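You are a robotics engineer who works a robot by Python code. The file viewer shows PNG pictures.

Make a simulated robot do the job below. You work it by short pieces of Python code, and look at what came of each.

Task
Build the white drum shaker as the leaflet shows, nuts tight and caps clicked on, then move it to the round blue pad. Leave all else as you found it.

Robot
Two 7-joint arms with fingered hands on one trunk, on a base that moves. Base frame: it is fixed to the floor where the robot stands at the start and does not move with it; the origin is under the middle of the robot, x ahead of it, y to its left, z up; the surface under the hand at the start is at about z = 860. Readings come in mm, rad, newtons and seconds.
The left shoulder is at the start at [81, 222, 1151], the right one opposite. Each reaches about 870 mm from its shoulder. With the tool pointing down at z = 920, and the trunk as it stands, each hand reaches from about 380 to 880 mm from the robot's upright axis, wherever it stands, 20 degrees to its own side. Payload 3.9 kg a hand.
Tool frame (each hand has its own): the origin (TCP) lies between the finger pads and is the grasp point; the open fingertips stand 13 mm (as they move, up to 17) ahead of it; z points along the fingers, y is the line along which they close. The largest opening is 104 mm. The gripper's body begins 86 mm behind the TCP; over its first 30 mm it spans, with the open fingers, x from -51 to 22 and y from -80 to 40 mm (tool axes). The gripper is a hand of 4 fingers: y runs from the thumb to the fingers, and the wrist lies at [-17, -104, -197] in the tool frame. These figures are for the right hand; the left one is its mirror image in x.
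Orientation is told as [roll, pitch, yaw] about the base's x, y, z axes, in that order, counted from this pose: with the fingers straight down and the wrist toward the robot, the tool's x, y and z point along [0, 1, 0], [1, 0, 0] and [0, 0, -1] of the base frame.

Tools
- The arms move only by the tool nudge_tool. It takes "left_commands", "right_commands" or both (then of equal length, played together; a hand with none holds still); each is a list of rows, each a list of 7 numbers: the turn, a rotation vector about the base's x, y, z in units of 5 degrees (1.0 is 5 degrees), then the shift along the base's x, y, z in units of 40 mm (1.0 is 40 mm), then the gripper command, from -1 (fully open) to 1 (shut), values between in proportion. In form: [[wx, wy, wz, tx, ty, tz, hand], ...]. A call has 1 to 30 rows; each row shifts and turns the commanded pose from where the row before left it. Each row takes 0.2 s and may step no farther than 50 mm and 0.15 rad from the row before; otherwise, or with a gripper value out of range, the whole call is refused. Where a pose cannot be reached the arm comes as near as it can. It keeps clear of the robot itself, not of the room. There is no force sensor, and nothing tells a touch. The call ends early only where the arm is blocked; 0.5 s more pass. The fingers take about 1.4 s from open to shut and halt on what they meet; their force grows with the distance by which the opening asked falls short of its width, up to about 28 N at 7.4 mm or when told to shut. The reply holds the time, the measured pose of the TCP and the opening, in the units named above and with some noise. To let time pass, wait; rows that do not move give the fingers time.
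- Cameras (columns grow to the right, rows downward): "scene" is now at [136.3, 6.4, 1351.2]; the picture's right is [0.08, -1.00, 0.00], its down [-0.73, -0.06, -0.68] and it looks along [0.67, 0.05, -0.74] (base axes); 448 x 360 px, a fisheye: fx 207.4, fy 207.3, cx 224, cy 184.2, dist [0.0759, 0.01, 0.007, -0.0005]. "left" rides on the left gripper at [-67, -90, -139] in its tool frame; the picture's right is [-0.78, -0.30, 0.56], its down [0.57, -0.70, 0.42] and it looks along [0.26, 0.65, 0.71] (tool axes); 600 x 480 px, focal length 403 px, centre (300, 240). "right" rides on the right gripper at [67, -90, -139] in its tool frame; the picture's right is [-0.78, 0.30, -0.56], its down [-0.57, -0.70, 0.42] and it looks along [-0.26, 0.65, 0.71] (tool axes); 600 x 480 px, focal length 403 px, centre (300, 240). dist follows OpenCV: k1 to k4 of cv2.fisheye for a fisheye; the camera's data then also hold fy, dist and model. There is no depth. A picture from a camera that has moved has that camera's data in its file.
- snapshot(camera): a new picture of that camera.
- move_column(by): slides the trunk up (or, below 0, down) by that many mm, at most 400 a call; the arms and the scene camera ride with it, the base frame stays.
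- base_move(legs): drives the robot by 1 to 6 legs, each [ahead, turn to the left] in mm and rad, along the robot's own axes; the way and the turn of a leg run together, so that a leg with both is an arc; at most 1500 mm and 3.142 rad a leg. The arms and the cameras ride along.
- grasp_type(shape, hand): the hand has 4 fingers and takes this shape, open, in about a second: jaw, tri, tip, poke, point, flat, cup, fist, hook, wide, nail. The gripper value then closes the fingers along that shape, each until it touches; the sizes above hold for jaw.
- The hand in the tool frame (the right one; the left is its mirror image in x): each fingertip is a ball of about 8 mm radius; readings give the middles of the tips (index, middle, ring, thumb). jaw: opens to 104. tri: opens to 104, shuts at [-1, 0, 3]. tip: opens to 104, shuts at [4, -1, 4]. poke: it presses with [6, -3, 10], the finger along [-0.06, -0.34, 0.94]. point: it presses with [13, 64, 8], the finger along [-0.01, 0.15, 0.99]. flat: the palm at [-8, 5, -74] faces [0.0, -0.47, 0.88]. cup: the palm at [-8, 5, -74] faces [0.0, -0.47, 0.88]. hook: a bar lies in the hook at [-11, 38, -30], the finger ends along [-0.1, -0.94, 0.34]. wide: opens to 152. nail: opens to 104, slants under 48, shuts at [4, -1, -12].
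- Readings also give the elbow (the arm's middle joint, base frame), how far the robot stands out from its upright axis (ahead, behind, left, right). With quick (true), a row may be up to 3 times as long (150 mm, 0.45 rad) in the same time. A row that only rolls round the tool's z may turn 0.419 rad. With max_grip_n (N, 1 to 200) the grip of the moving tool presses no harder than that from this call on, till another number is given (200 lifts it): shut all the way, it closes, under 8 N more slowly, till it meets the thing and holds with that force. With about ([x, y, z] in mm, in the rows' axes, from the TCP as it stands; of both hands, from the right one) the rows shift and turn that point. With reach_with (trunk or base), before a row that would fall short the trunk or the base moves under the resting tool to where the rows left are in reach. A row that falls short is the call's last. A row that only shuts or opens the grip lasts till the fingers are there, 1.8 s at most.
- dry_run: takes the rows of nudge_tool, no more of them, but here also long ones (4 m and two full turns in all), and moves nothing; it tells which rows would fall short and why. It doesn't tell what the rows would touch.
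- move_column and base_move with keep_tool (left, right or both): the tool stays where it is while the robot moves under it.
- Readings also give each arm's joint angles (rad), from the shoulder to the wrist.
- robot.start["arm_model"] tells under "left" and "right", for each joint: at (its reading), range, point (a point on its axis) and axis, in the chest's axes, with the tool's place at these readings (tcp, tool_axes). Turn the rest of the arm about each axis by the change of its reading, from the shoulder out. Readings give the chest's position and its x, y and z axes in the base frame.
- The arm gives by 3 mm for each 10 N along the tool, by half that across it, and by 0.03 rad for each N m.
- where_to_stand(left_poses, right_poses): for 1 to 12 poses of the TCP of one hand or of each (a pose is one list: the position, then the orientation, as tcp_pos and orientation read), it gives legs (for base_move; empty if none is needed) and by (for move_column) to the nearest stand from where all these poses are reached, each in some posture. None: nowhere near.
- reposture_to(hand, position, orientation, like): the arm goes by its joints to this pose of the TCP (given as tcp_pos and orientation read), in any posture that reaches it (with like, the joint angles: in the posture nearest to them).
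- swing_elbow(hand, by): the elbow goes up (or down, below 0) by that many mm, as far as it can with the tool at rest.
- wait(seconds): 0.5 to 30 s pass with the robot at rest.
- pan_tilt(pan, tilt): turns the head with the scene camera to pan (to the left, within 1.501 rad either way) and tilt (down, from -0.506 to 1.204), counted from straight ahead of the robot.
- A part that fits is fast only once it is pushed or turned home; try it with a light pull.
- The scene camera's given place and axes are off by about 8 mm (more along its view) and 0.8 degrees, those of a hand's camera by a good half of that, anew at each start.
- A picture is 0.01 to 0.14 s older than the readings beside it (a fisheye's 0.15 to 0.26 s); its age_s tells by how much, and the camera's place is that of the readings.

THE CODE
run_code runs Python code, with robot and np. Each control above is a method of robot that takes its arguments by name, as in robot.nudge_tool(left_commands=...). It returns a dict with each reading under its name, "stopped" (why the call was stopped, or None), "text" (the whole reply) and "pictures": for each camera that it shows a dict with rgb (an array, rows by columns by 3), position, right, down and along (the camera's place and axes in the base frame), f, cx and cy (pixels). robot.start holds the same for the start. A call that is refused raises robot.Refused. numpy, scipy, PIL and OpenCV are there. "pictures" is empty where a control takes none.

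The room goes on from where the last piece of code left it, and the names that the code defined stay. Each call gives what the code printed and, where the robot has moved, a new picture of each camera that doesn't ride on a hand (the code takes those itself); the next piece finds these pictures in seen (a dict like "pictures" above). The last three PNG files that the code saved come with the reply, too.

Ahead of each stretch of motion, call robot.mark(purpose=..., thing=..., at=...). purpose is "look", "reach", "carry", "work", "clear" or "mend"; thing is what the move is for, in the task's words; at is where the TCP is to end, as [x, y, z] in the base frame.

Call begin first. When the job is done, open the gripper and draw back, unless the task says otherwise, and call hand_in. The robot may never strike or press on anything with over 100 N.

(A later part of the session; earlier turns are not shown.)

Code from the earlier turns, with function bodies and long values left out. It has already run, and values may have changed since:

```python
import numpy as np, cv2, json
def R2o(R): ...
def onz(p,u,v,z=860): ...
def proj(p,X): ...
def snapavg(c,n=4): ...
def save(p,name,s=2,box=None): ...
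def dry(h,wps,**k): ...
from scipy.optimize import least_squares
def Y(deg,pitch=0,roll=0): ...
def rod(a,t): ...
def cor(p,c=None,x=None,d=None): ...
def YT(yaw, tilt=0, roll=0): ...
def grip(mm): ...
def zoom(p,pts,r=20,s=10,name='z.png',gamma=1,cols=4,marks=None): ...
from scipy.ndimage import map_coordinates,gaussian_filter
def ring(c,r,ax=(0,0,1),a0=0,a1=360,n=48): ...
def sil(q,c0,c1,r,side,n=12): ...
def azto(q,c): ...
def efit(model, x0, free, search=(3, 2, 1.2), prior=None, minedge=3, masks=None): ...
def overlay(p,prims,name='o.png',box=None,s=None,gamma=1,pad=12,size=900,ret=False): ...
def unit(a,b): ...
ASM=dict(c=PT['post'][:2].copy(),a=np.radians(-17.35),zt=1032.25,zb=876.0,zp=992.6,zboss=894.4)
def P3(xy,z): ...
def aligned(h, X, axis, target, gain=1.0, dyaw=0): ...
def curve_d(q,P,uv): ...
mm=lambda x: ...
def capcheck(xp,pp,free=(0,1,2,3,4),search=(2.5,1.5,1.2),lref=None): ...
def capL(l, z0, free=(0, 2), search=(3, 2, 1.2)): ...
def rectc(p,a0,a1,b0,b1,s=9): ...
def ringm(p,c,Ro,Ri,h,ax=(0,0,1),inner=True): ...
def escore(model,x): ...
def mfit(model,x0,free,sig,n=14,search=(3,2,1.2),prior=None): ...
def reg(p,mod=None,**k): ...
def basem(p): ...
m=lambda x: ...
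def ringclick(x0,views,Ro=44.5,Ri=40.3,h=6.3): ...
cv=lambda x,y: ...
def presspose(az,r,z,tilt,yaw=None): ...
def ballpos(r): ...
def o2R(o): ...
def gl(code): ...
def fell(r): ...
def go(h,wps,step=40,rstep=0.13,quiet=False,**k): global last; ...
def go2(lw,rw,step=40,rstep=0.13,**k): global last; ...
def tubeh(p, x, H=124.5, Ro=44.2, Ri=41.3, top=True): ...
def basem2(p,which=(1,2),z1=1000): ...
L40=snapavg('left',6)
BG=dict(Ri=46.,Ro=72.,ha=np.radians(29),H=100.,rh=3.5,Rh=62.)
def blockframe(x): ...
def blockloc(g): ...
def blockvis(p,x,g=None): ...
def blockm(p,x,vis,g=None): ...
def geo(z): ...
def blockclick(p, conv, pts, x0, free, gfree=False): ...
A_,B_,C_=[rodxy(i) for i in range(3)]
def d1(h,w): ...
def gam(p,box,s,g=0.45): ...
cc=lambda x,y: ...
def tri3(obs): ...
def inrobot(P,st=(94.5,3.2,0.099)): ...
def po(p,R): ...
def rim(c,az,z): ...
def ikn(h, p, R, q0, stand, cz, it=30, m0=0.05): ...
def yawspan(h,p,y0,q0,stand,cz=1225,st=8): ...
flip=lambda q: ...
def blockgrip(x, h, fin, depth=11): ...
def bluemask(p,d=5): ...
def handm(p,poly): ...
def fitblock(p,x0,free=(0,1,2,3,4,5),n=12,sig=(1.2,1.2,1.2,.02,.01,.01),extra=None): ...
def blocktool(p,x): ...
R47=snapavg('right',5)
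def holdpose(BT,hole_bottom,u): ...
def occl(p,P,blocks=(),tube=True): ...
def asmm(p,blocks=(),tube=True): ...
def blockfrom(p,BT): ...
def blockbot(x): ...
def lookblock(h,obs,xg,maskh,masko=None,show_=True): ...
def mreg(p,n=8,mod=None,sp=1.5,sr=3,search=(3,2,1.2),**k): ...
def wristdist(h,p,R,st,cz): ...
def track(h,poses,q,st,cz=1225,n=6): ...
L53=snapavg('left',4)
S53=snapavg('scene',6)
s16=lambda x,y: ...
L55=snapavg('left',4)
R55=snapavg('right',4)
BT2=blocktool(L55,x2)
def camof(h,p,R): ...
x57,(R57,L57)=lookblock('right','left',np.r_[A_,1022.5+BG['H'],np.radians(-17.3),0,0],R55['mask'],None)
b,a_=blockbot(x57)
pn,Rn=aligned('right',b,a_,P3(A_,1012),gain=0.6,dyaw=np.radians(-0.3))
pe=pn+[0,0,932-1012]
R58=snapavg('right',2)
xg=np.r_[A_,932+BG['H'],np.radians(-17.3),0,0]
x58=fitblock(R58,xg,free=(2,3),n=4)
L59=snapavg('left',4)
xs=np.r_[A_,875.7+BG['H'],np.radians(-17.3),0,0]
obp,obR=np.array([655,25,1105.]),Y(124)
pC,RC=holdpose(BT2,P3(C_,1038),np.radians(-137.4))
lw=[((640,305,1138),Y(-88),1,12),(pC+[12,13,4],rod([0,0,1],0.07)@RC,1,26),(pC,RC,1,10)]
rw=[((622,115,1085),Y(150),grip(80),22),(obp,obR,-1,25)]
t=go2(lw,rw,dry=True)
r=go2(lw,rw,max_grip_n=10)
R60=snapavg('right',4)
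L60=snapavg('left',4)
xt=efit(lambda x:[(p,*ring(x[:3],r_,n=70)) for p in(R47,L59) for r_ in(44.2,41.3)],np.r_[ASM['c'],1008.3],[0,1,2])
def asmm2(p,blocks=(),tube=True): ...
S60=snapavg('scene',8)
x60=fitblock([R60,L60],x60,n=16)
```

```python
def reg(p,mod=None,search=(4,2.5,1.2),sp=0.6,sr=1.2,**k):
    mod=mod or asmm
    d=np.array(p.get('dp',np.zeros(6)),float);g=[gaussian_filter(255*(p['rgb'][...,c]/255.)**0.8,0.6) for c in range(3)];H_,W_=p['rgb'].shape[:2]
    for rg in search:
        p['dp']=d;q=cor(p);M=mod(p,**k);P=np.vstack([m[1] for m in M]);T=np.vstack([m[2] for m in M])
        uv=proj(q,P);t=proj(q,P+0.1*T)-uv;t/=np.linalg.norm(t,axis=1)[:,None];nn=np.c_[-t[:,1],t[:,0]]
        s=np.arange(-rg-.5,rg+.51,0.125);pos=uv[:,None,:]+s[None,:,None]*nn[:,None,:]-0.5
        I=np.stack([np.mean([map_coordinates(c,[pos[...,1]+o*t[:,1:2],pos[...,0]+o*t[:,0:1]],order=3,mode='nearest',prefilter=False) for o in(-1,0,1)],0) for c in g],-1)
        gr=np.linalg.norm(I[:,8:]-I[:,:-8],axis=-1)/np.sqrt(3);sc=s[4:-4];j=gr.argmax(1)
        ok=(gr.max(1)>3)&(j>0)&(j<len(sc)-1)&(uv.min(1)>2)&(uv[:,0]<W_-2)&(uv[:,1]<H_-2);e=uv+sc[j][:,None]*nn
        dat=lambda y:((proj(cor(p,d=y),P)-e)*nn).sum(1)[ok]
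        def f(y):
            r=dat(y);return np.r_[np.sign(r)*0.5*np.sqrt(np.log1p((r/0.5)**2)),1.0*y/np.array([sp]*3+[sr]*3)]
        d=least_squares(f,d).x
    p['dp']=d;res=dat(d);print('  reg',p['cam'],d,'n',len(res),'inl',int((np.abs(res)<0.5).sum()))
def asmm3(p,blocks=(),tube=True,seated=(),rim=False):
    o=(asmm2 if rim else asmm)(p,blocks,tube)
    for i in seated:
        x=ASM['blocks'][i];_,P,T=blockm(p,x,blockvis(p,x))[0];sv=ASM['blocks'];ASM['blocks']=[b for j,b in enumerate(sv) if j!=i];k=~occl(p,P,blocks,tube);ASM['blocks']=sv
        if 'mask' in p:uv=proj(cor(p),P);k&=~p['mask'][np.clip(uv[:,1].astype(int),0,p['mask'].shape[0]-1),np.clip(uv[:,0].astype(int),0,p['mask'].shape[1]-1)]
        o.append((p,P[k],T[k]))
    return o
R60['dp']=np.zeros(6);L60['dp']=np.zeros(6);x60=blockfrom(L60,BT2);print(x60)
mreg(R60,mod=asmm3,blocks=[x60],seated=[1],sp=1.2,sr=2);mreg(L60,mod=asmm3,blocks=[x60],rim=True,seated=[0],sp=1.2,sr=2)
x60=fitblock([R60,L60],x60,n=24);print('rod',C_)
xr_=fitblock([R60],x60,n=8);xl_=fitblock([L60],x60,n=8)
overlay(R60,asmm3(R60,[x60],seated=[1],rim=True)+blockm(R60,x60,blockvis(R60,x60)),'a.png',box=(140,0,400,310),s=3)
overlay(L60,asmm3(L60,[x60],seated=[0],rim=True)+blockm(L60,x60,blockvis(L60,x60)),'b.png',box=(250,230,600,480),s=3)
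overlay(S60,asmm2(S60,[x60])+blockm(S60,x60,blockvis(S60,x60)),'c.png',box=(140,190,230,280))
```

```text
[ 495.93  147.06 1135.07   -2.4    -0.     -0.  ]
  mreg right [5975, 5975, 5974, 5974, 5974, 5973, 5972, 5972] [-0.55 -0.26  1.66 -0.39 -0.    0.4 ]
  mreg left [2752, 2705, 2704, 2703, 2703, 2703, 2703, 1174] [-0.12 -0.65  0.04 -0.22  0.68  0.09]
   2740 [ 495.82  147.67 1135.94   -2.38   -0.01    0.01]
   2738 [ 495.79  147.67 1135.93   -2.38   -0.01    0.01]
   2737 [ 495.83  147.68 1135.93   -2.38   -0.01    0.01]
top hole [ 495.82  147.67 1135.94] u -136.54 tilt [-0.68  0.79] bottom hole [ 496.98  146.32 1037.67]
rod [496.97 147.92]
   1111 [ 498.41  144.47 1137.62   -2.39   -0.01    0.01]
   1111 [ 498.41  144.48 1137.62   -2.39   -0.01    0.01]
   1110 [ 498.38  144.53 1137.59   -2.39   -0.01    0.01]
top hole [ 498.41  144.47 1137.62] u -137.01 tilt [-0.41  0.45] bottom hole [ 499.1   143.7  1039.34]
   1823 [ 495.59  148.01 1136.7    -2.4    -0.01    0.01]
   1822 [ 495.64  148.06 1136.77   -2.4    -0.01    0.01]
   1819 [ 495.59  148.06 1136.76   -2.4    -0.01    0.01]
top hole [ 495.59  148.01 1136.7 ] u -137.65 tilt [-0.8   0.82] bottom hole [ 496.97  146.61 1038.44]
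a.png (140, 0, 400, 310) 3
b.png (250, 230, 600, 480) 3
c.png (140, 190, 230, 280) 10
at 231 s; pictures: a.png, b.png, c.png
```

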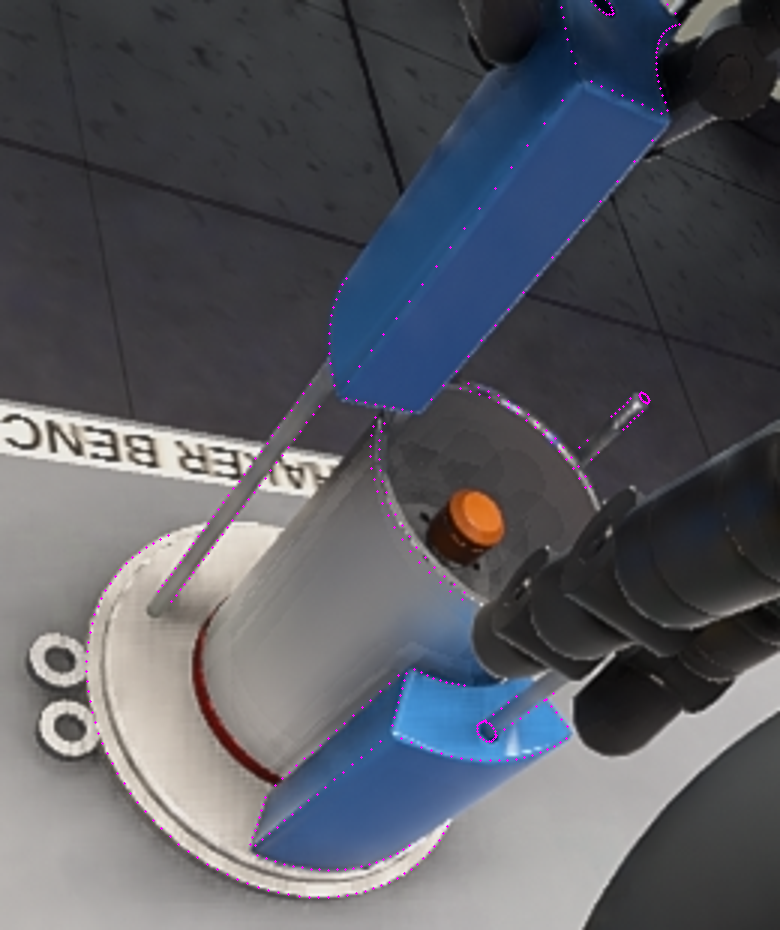

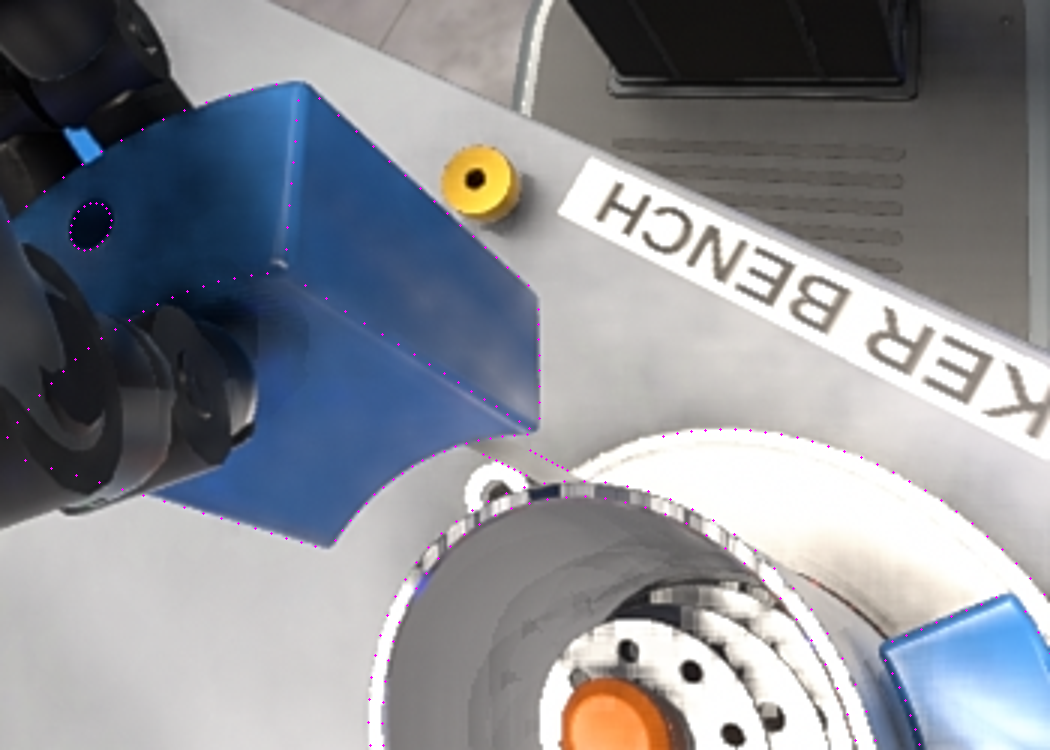

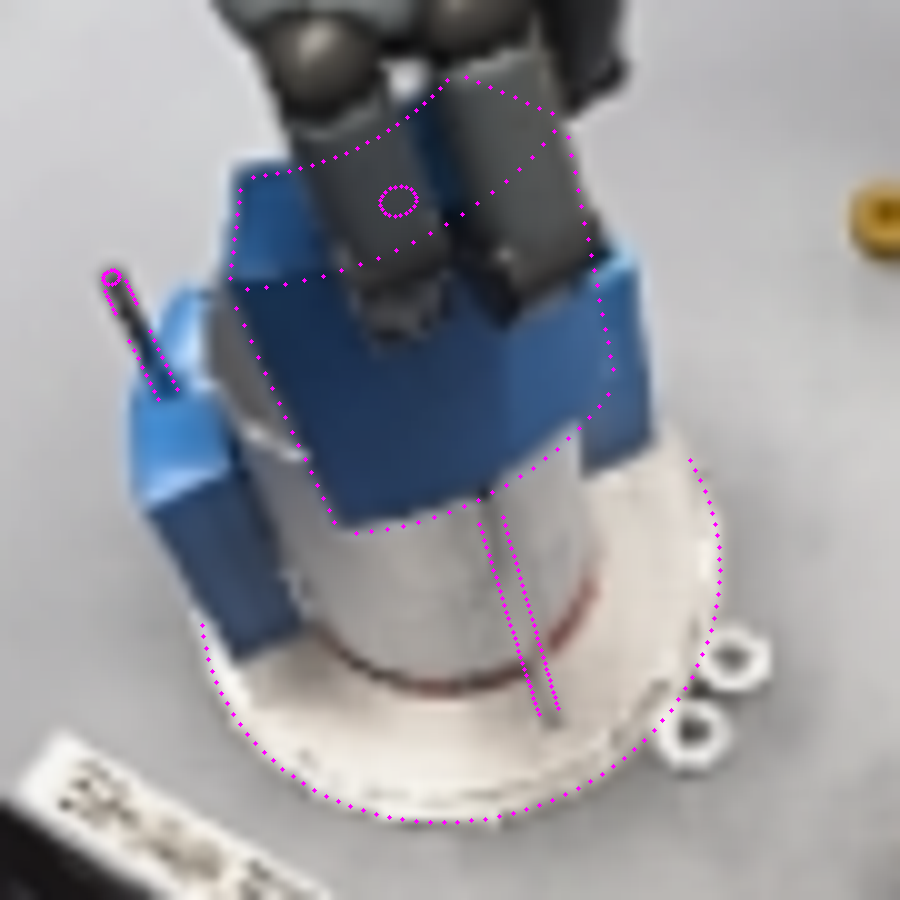

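```python
b,a_=blockbot(x60)
pn,Rn=aligned('left',b,a_,P3(C_,1034.8),gain=0.8,dyaw=np.radians(-0.4))
r=go('left',[(pn,Rn,1,2)],max_grip_n=10)
def look2(xg,seatL,seatR):
    L=snapavg('left',4);R=snapavg('right',4);L['mask']=L55['mask'];R['mask']=R60['mask']
    mreg(R,n=4,mod=asmm3,blocks=[xg],seated=seatR,sp=1.2,sr=2);mreg(L,n=6,mod=asmm3,blocks=[xg],rim=True,seated=seatL,sp=1.2,sr=2)
    x=fitblock([R,L],xg,n=10);print(blocktool(L,x)[0]);return x,L,R
x61,L61,R61=look2(np.r_[C_,1034.8+BG['H'],np.radians(-137.2),0,0],[0],[1]);print(C_)
overlay(R61,asmm3(R61,[x61],seated=[1],rim=True)+blockm(R61,x61,blockvis(R61,x61)),'a.png',box=(140,0,400,310),s=3)
overlay(L61,asmm3(L61,[x61],seated=[0],rim=True)+blockm(L61,x61,blockvis(L61,x61)),'b.png',box=(250,230,600,480),s=3)
```

```text
left pos [ 498.6  150.1 1124.7] ori [-0.01, -0.01, -2.379] open 17.6 err [ 0.14 -0.05 -1.56] rerr 0.003
  mreg right [5902, 5902, 5902, 5901] [-0.47 -0.34  1.74 -0.4   0.22  0.25]
  mreg left [2704, 2703, 2703, 2703, 2703, 2703] [-0.24 -0.75 -0.6  -0.17  0.92  0.23]
   2876 [ 497.37  148.22 1133.76   -2.39    0.      0.01]
   2876 [ 497.4   148.23 1133.76   -2.39    0.      0.01]
   2874 [ 497.39  148.24 1133.75   -2.39    0.      0.01]
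top hole [ 497.37  148.22 1133.76] u -136.67 tilt [0.25 0.39] bottom hole [ 496.94  147.56 1035.48]
[ 0.45  0.5  -8.51]
[496.97 147.92]
a.png (140, 0, 400, 310) 3
b.png (250, 230, 600, 480) 3
at 231 s; pictures: scene, a.png, b.png
```

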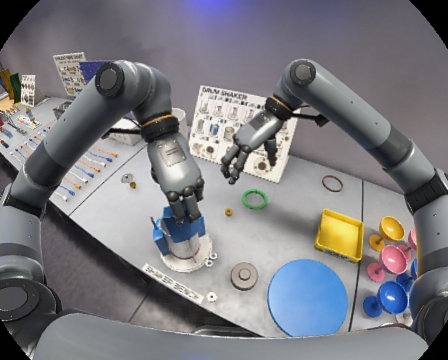

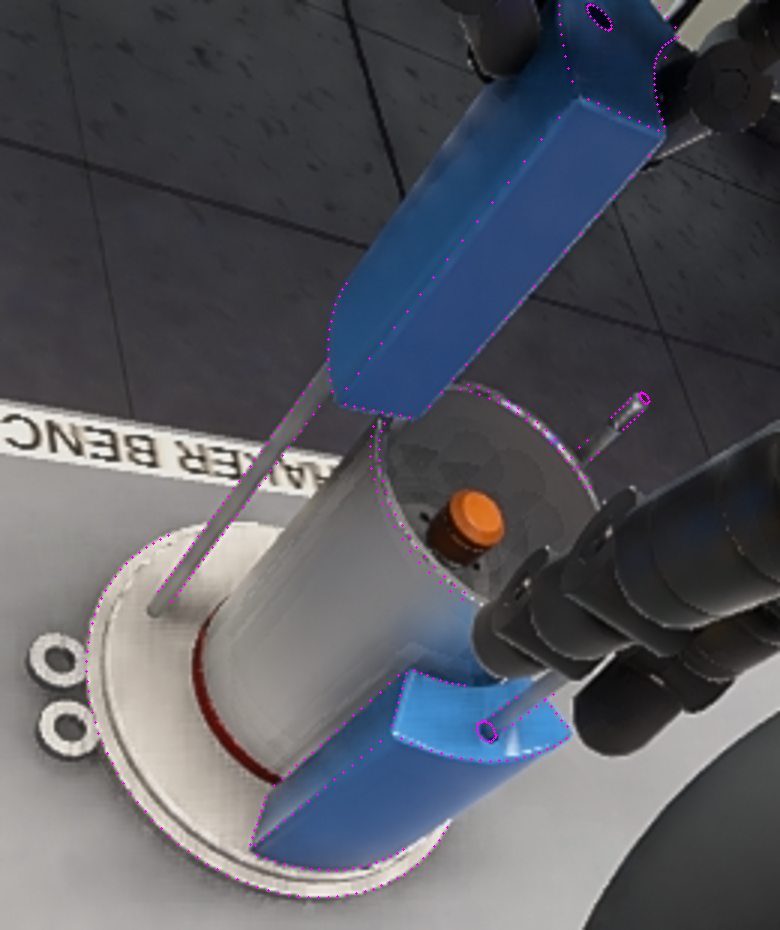

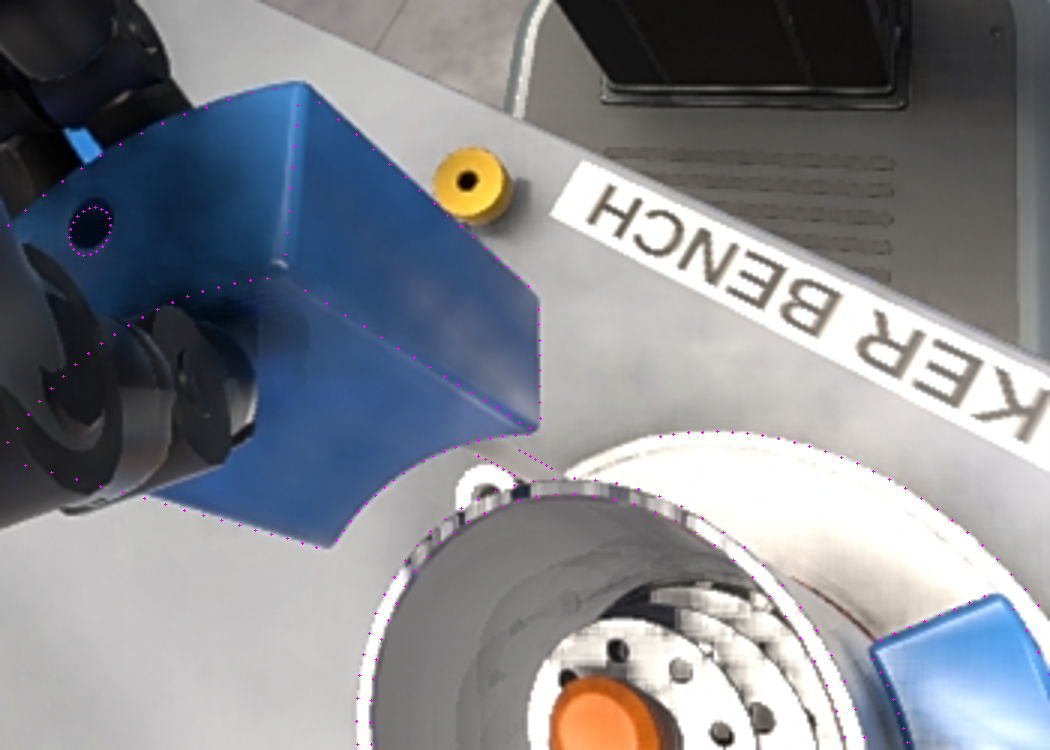

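```python
pn=pn+[0,0.2,0]
r=go('left',[(pn+[0,0,-12.5],Rn,1,4)],max_grip_n=10)
x62,L62,R62=look2(np.r_[C_,1023+BG['H'],np.radians(-137.0),0,0],[0],[1]);print(C_)
overlay(R62,asmm3(R62,[x62],seated=[1],rim=True)+blockm(R62,x62,blockvis(R62,x62)),'a.png',box=(140,0,400,310),s=3)
```

```text
left pos [ 497.7  150.4 1111.4] ori [-0.01, -0.01, -2.377] open 17.6 err [-0.76  0.05 -2.36] rerr 0.002
  mreg right [5893, 5893, 5893, 5892] [-0.56 -0.16  1.57 -0.57  0.21  0.2 ]
  mreg left [2634, 2634, 2633, 2630, 2630, 1664] [-1.86 -0.8   0.22 -0.48 -0.8   1.08]
   3061 [ 497.28  147.98 1121.98   -2.39    0.      0.01]
   3057 [ 497.31  147.98 1121.97   -2.39    0.      0.01]
   3056 [ 497.34  147.99 1121.97   -2.39    0.      0.01]
top hole [ 497.28  147.98 1121.98] u -136.80 tilt [0.15 0.34] bottom hole [ 497.02  147.39 1023.69]
[ 2.08  1.88 -8.87]
[496.97 147.92]
a.png (140, 0, 400, 310) 3
at 233 s; pictures: scene, a.png
```

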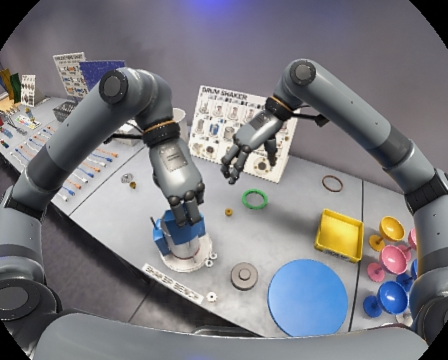

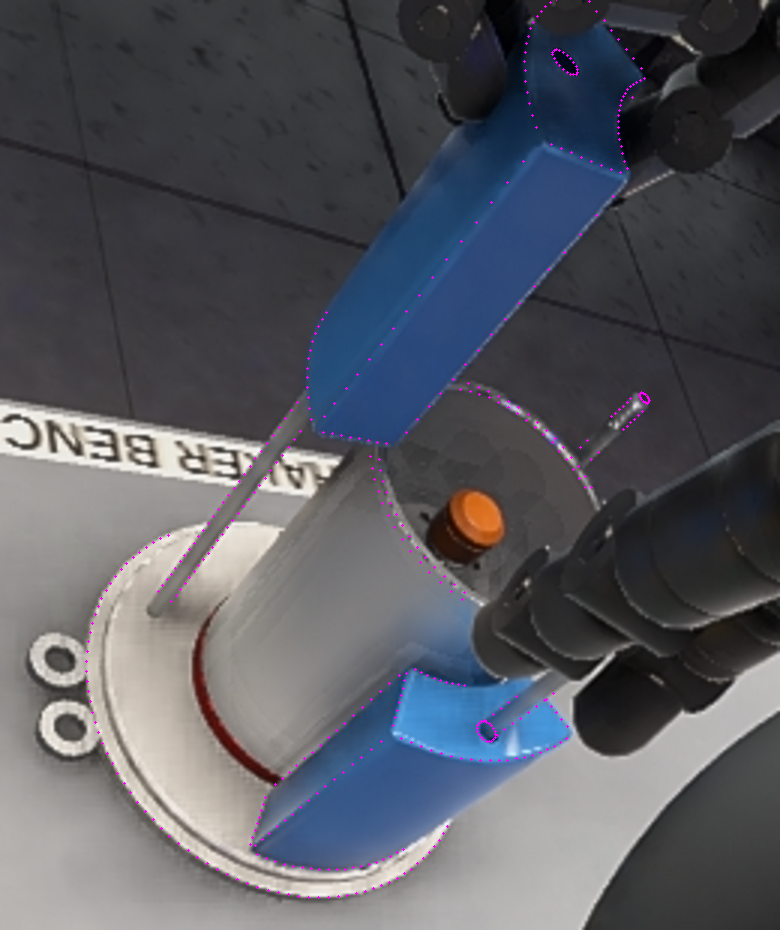

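```python
b,a_=blockbot(x62)
pn,Rn=aligned('left',b,a_,P3(C_,1012),gain=0.6,dyaw=np.radians(-0.3))
pe=pn+[0,0,933-1012]
r=go('left',[(pn,Rn,1,11),(pn+[0,0,-12],Rn,1,6),(pe+[0,0,8],Rn,1,20),(pe,Rn,1,8)],max_grip_n=10)
R63=snapavg('right',2);R63['mask']=R60['mask'];xg=np.r_[C_,933+BG['H'],np.radians(-137.3),0,0];reg(R63,mod=asmm3,blocks=[xg],seated=[1],sp=1.2,sr=2);x63=fitblock(R63,xg,free=(2,3),n=4)
assert abs(x63[2]-xg[2])<3
robot.mark(purpose='clear',thing='blue block',at=[float(v) for v in pe+[0,0,40]])
r=go('left',[(None,None,grip(44))],max_grip_n=10)
r=go('left',[(pe+[0,0,40],Rn,grip(44),20)],max_grip_n=10)
R64=snapavg('right',4);R64['mask']=R60['mask'];xs=np.r_[C_,875.7+BG['H'],np.radians(-137.3),0,0];ASM['blocks'].append(xs);reg(R64,mod=asmm3,seated=[1,2],sp=1.2,sr=2)
overlay(R64,asmm3(R64,seated=[1,2],rim=True),'a.png',box=(140,50,400,310),s=3)
cd=zoom(L53,[(305,130)],r=115,s=4,name='b.png');cd2=zoom(L40,[(175,85)],r=85,s=5,name='c.png')
```

```text
left pos [ 498.2  149.9 1022.6] ori [-0.013, -0.004, -2.385] open 17.6 err [-0.08 -0.65 -0.48] rerr 0.004
  reg right [-0.62 -0.25  1.26 -0.52  0.45 -0.38] n 205 inl 154
   1511 [1030.57   -2.39]
   1510 [1030.59   -2.39]
   1508 [1030.6    -2.39]
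top hole [ 496.97  147.92 1030.57] u -136.77 tilt [0. 0.] bottom hole [496.97 147.92 932.28]
left pos [ 496.3  150.8 1022.2] ori [-0.013, -0.004, -2.385] open 43.6 err [-1.98  0.25 -0.88] rerr 0.004
left pos [ 496.3  149.4 1061.4] ori [-0.013, -0.004, -2.385] open 43.9 err [-1.98 -1.15 -1.68] rerr 0.004
  reg right [-0.67 -0.31  1.29 -0.52  0.15 -0.08] n 325 inl 218
a.png (140, 50, 400, 310) 3
b.png [(190, 15)] tile 920
c.png [(90, 0)] tile 850
at 237 s; pictures: scene, a.png, b.png, c.png
```

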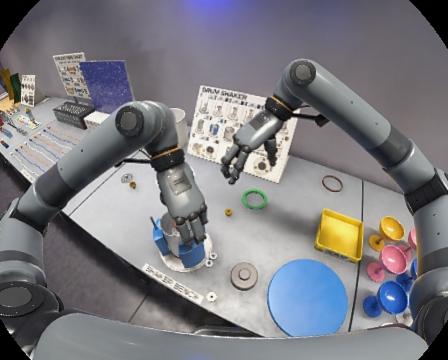

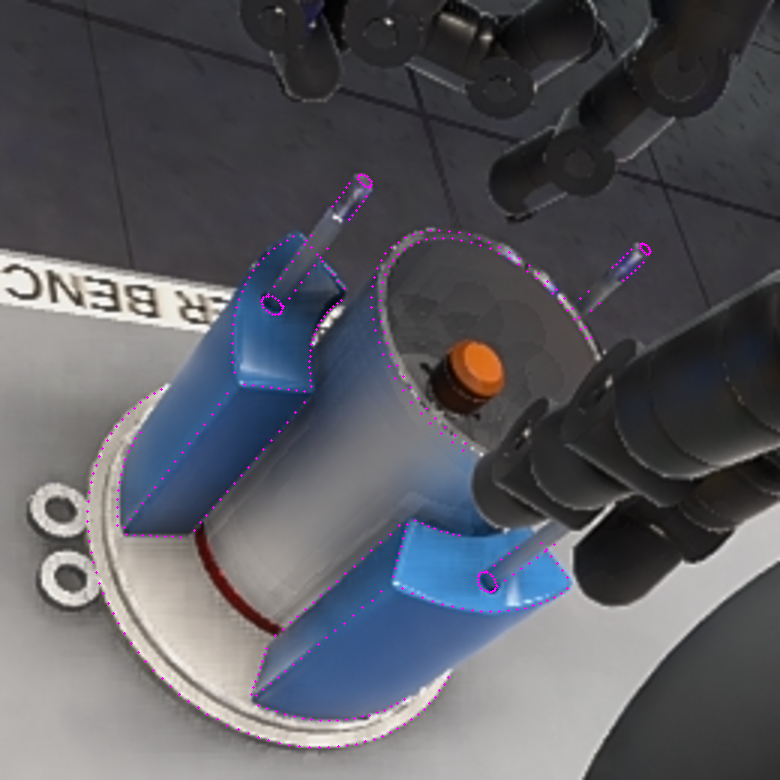

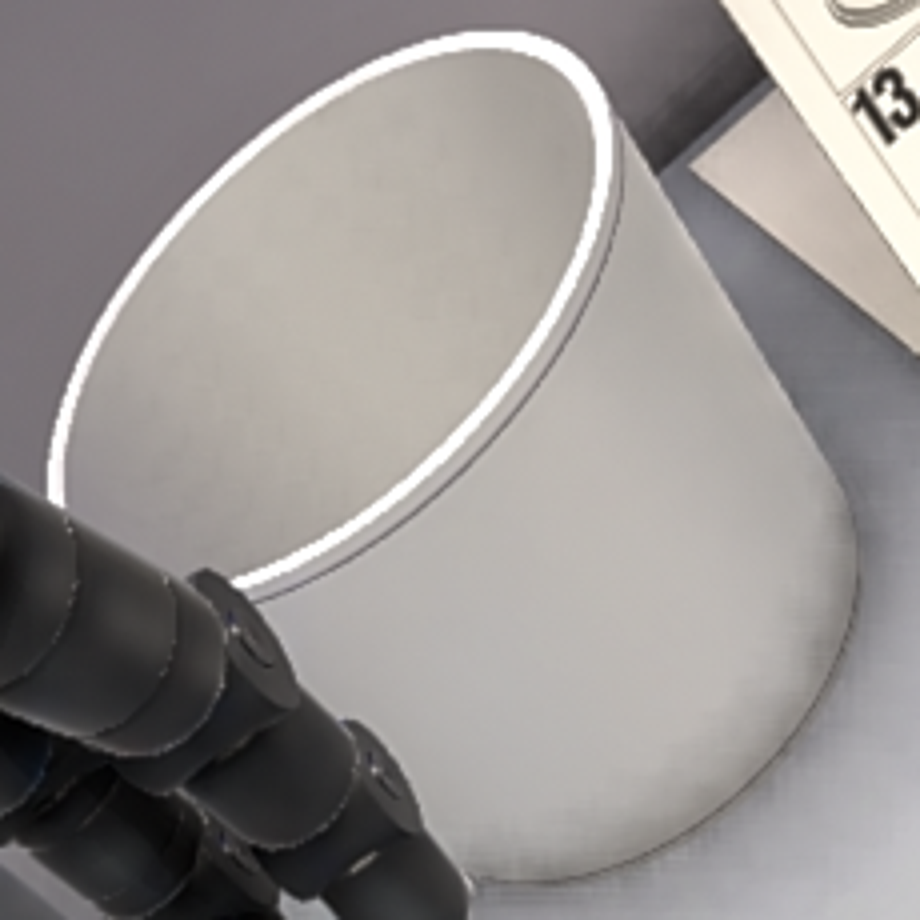

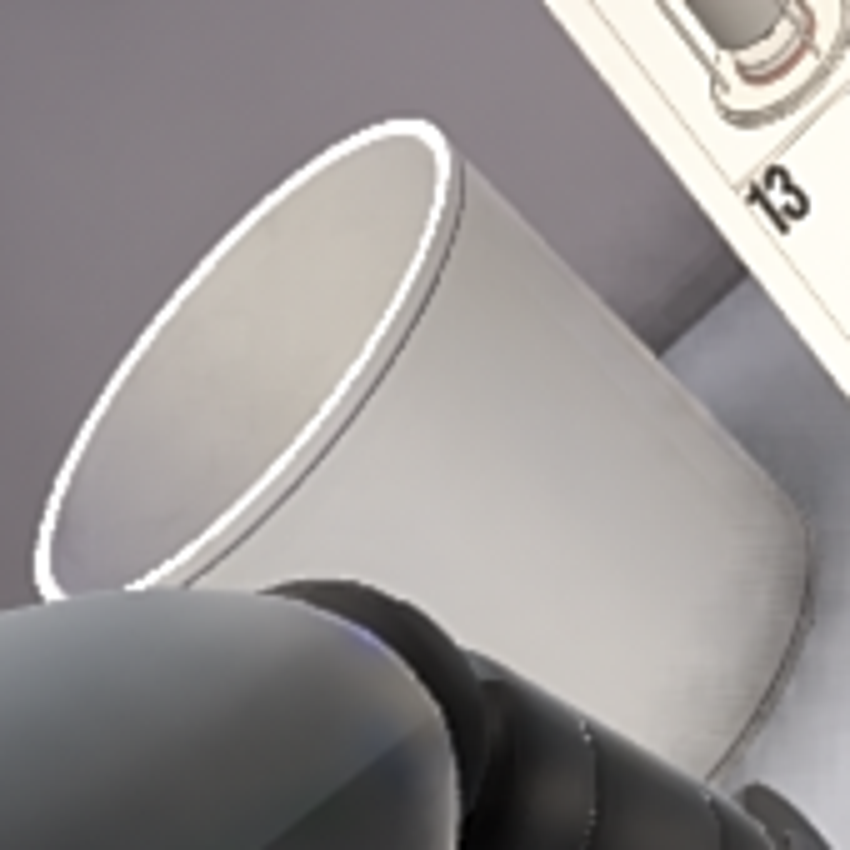

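```python
def drumclick(x0,views):
    def f(x):
        t=P3(x[:2],x[2]);b=P3(x[:2],862.5);C=dict(ot=ring(t,x[3],n=1440)[0],it=ring(t,x[4],n=1440)[0],ob=ring(b,x[3],n=1440)[0]);r=[]
        for p,conv,d in views:
            q=cor(p)
            for k,L in d.items():r+=[curve_d(q,C[k],conv(*xy)) for xy in L]
        return np.array(r)
    s=least_squares(f,x0);print('rms %.2f'%np.sqrt(np.mean(s.fun**2)),s.x);return s.x
xD=drumclick([1050,413,1008,80,76],[(L53,cd,dict(ot=[(48,470),(100,305),(300,100),(490,30),(590,75),(614,150),(570,300),(420,490),(260,585)],it=[(65,470),(200,210),(490,49),(596,150),(540,325),(400,487)],ob=[(858,570),(800,740),(650,855),(520,884)])),
   (L40,cd2,dict(ot=[(35,560),(150,325),(405,119),(451,170),(380,350),(200,555)],it=[(49,560),(405,134),(436,175)],ob=[(812,570),(770,705)]))])
def drumm(p,x,g,bot=True,top=True,span=80):
    # x: top centre, tilt x, tilt y ; g: Ro,Ri,H
    q=cor(p);a=unit(x[3],x[4]);t=np.array(x[:3]);b=t-g[2]*a;az=azto(q,b)
    o=[(p,*sil(q,b+8*a,t-8*a,g[0],s,24)) for s in(1,-1)]
    if bot:o.append((p,*ring(b,g[0],a,az-span,az+span,50)))
    if top:o+=[(p,*ring(t,g[0],a,n=90)),(p,*ring(t,g[1],a,n=90))]
    return o
handm(L53,[[(0,110),(190,120),(260,160),(310,225),(310,480),(0,480)]]);handm(L40,[[(0,110),(170,112),(260,160),(300,200),(300,480),(0,480)]])
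z=efit(lambda z:sum([drumm(p,np.r_[z[:3],0,0],(z[3],z[4],z[2]-862.5)) for p in(L53,L40)],[]),xD,[0,1,2,3,4],search=(1.5,1.2));print(z)
DG=(z[3],z[4],z[2]-862.5);xD=np.r_[z[:3],0,0]
overlay(L53,drumm(L53,xD,DG),'a.png');overlay(S53,drumm(S53,xD,DG),'b.png')
# neighbours: leaflet corner and the white box
q=cor(L53);print('leaflet corner',onz(q,*s16(712,197),862.5),'stand',onz(q,*s16(578,92),862.5))
```

```text
rms 1.25 [1059.53  411.52 1005.19   79.54   75.16]
  fit n 291 inl 215 med 0.18
[1059.77  410.58 1004.93   79.5    75.35]
a.png (189, 10, 417, 248) 3
b.png (137, 95, 200, 163) 13
leaflet corner [985.95 309.08 862.5 ] stand [1166.52  254.65  862.5 ]
at 237 s; pictures: a.png, b.png
```

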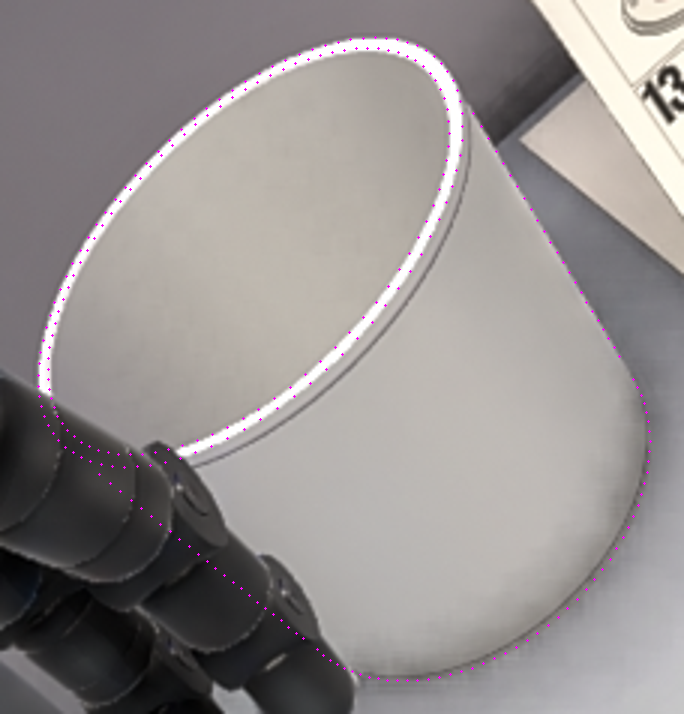

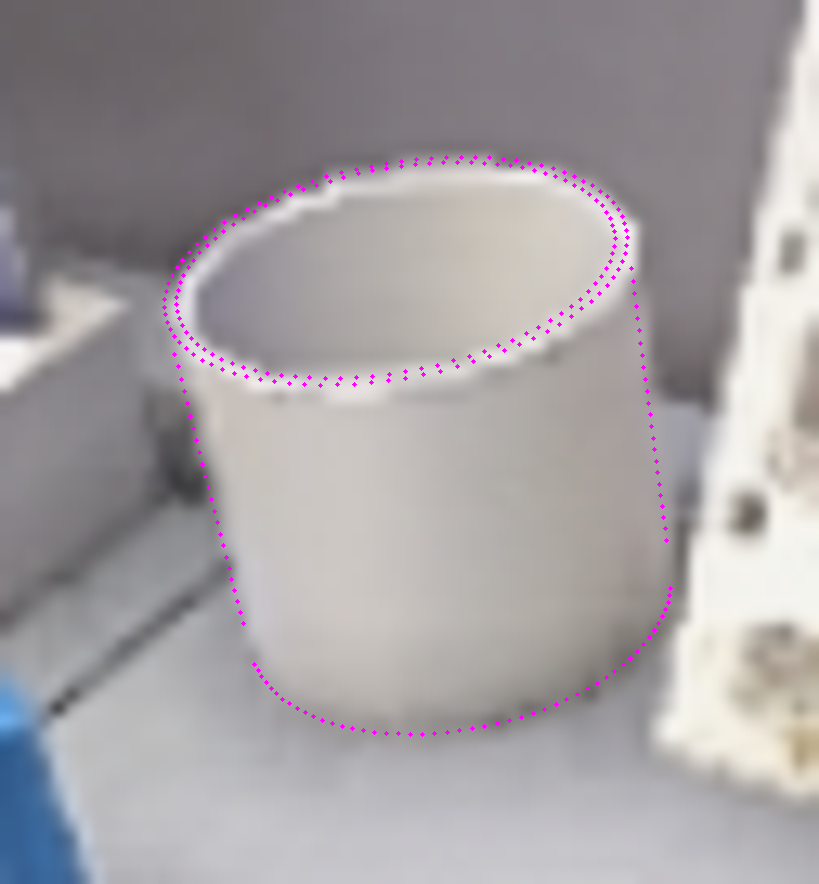

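```python
def rimpose(c,ztop,az,tilt,depth=25,Rm=77.5):
    R=YT(az+180,tilt);P=P3(np.array(c[:2])+Rm*np.array([np.cos(np.radians(az)),np.sin(np.radians(az))]),ztop-depth)
    return P-R@np.array([0.6,-1.5,3.5]),R
gD,RD=rimpose(xD,1005,191.5,18);print(gD)
toD=[((540,185,1078),Y(-125),grip(42),25),((760,300,1080),YT(-50,8),grip(42),35),(gD+[-18,-4,62],RD,grip(42),35)]
for tl in(18,28):
  for az in(66,50):
    hi=rimpose(ASM['c'],1042+142.5,az,tl);lo=rimpose(ASM['c'],1012,az,tl);pk=rimpose(xD,1005,191.5,tl)
    w=toD+[(gD,RD),(pk[0]+[-30,0,60],pk[1]),((800,370,1160),YT(-40,tl)),hi,lo]
    print(tl,az,dry('left',w,step=80,rstep=.25).split('\n')[0][:300])
```

```text
[984.29 394.61 983.79]
Traceback (most recent call last):
  File "code163", line 10, in <module>
    print(tl,az,dry('left',w,step=80,rstep=.25).split('\n')[0][:300])
                ~~~^^^^^^^^^^^^^^^^^^^^^^^^^^^^
  File "code5", line 32, in dry
    return robot.dry_run(**{h+'_commands':rows},**k)['text']
           ~~~~~~~~~~~~~^^^^^^^^^^^^^^^^^^^^^^^^^^^^
Refused: the rows must be a list of 1 to 30 entries
at 237 s; pictures: none, as the robot has not moved
```

```python
for tl in(18,28):
  for az in(66,50):
    hi=rimpose(ASM['c'],1042+142.5,az,tl);lo=rimpose(ASM['c'],1012,az,tl);pk=rimpose(xD,1005,191.5,tl)
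    w=toD+[(gD,RD),(pk[0]+[-30,0,60],pk[1]),((800,370,1160),YT(-40,tl)),hi,lo]
    print(tl,az,dry('left',w,step=120,rstep=.35).split('\n')[0][:300])
```

```text
18 66 every row is in reach
18 50 every row is in reach
28 66 every row is in reach
28 50 every row is in reach
at 237 s; pictures: scene
```

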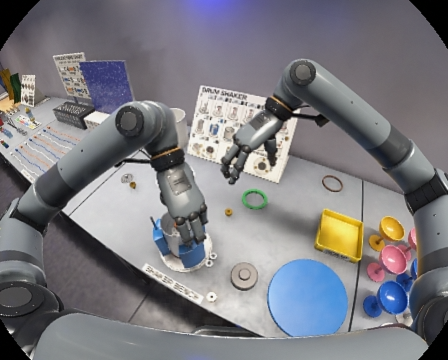

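```python
robot.mark(purpose='reach',thing='white drum',at=[float(v) for v in gD])
r=go('left',toD,max_grip_n=28);print(r['left_joint angles'])
L65=snapavg('left',4);handm(L65,[[(0,110),(180,115),(260,175),(322,225),(322,270),(280,290),(300,340),(350,360),(352,420),(330,480),(0,480)]])
x65=mfit(lambda x:drumm(L65,x,DG),xD,[0,1],[2,2],n=10);print(x65)
overlay(L65,drumm(L65,x65,DG),'a.png',box=(0,0,600,480),s=2)
```

```text
left pos [ 963.5  391.  1045.9] ori [0.001, -0.314, 0.196] open 42.7 err [-2.79  0.39  0.11] rerr 0.005
[0.997, 0.721, -0.684, 1.087, 0.565, -0.859, 0.653]
   2919 [1060.34  411.54]
   2918 [1060.35  411.54]
   2918 [1060.31  411.55]
[1060.34  411.54 1004.93    0.      0.  ]
a.png (0, 0, 600, 480) 2
at 242 s; pictures: scene, a.png
```

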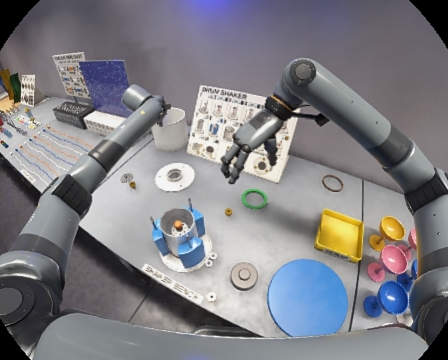

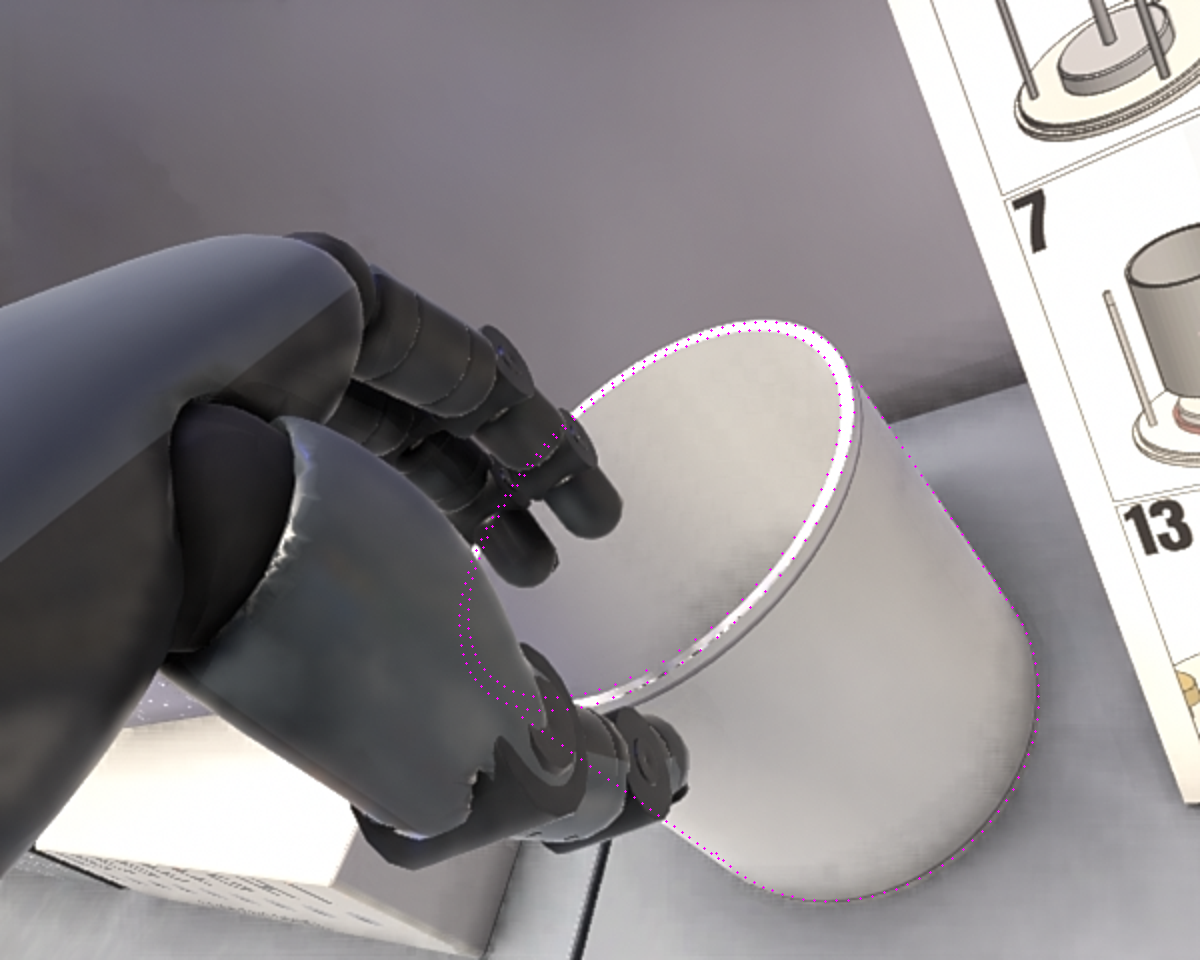

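```python
gD,RD=rimpose(x65,1005,191.5,18);gD=gD+[2.2,-0.3,0]
r=go('left',[(gD+[-3,-0.5,34],RD,grip(42),18),(gD,RD,grip(36),12)],max_grip_n=28)
r=go('left',[(None,None,1)],max_grip_n=28);print(r['left_fingertips'])
L66=snapavg('left',3);L66['mask']=L65['mask']
x66=mfit(lambda x:drumm(L66,x,DG),x65,[0,1,2,3,4],[2,2,2,.02,.02],n=14);print(x66[:3],np.degrees(x66[3:]))
overlay(L66,drumm(L66,x66,DG),'a.png',box=(0,0,600,480),s=2)
```

```text
left pos [985.1 395.8 983. ] ori [0.001, -0.314, 0.194] open 35.7 err [-1.95  0.53 -0.79] rerr 0.006
left pos [984.7 395.5 982.4] ori [-0.001, -0.312, 0.193] open 0.8 err [-2.35  0.23 -1.39] rerr 0.008
[[-6.8, 7.5, 4.0], [10.6, 8.3, 3.0], [30.1, -4.7, -63.7], [0.2, -7.6, 1.7]]
   2094 [1063.91  412.27 1005.43   -0.02    0.  ]
   2006 [1059.44  411.45 1006.53   -0.03   -0.  ]
   1594 [1062.78  412.71 1006.43   -0.02   -0.01]
[1063.91  412.27 1005.43] [-1.35  0.04]
a.png (0, 0, 600, 480) 2
at 247 s; pictures: scene, a.png
```

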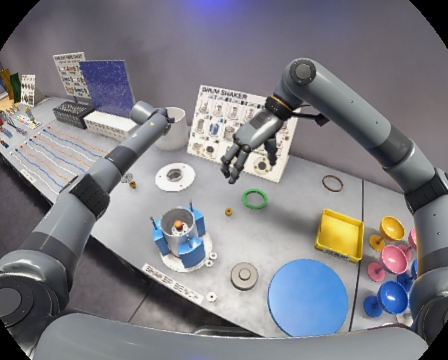

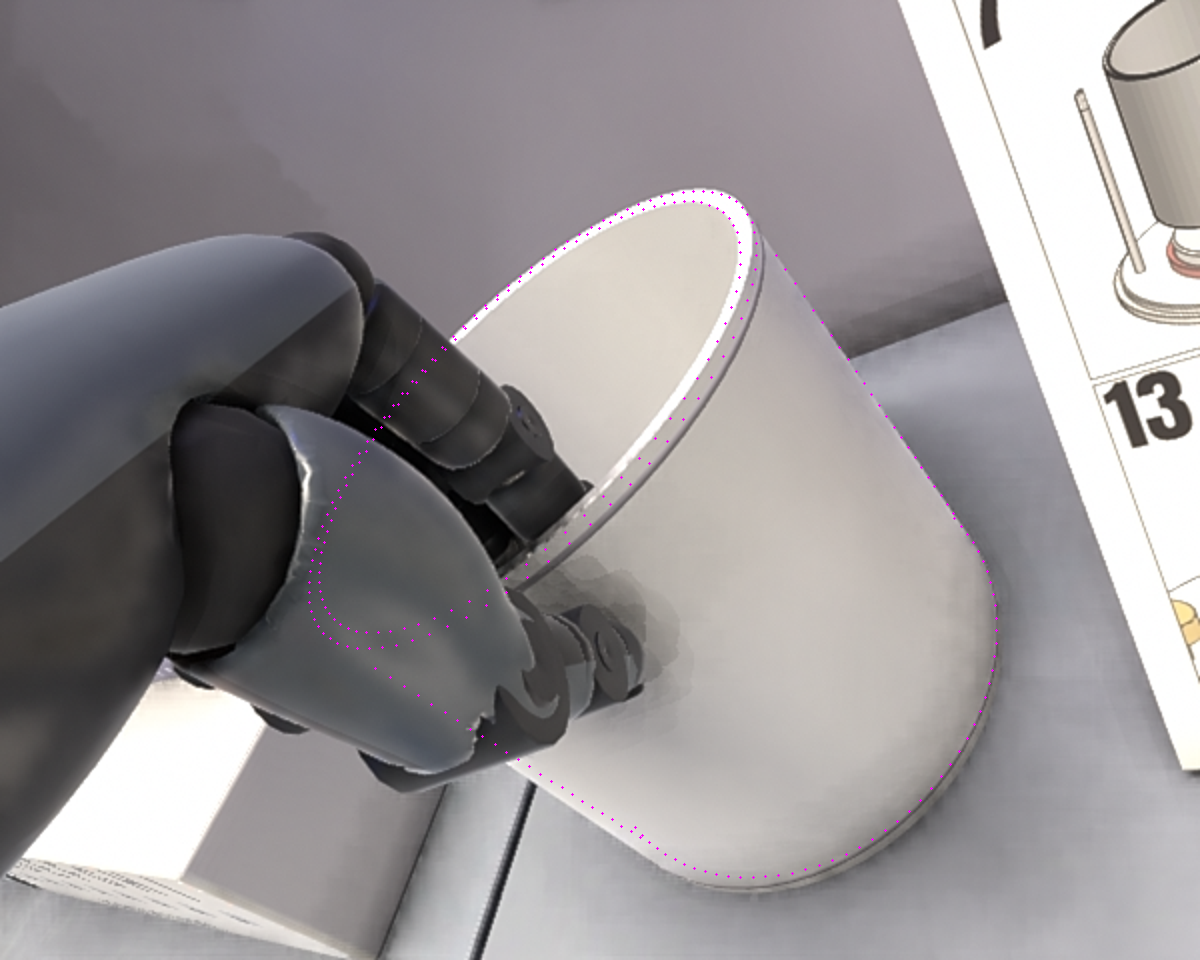

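```python
robot.mark(purpose='carry',thing='white drum',at=[float(v) for v in rimpose(ASM['c'],1012,55,18)[0]])
r=go('left',[(gD+[-1,0,8],RD,1,4),(gD+[-5,0,22],RD,1,7)],max_grip_n=28);print(r['left_fingertips'])
L67=snapavg('left',3);L67['mask']=L65['mask'];S67=snapavg('scene',4)
save(L67,'a.png',2);save(S67,'b.png',10,(125,85,215,165))
```

```text
left pos [ 982.6  396.2 1006.1] ori [0.0, -0.305, 0.193] open 0.6 err [0.55 0.93 0.31] rerr 0.012
[[-6.8, 7.5, 4.0], [10.8, 6.8, 4.8], [30.0, -4.1, -63.5], [0.2, -7.6, 1.7]]
at 248 s; pictures: scene, a.png, b.png
```

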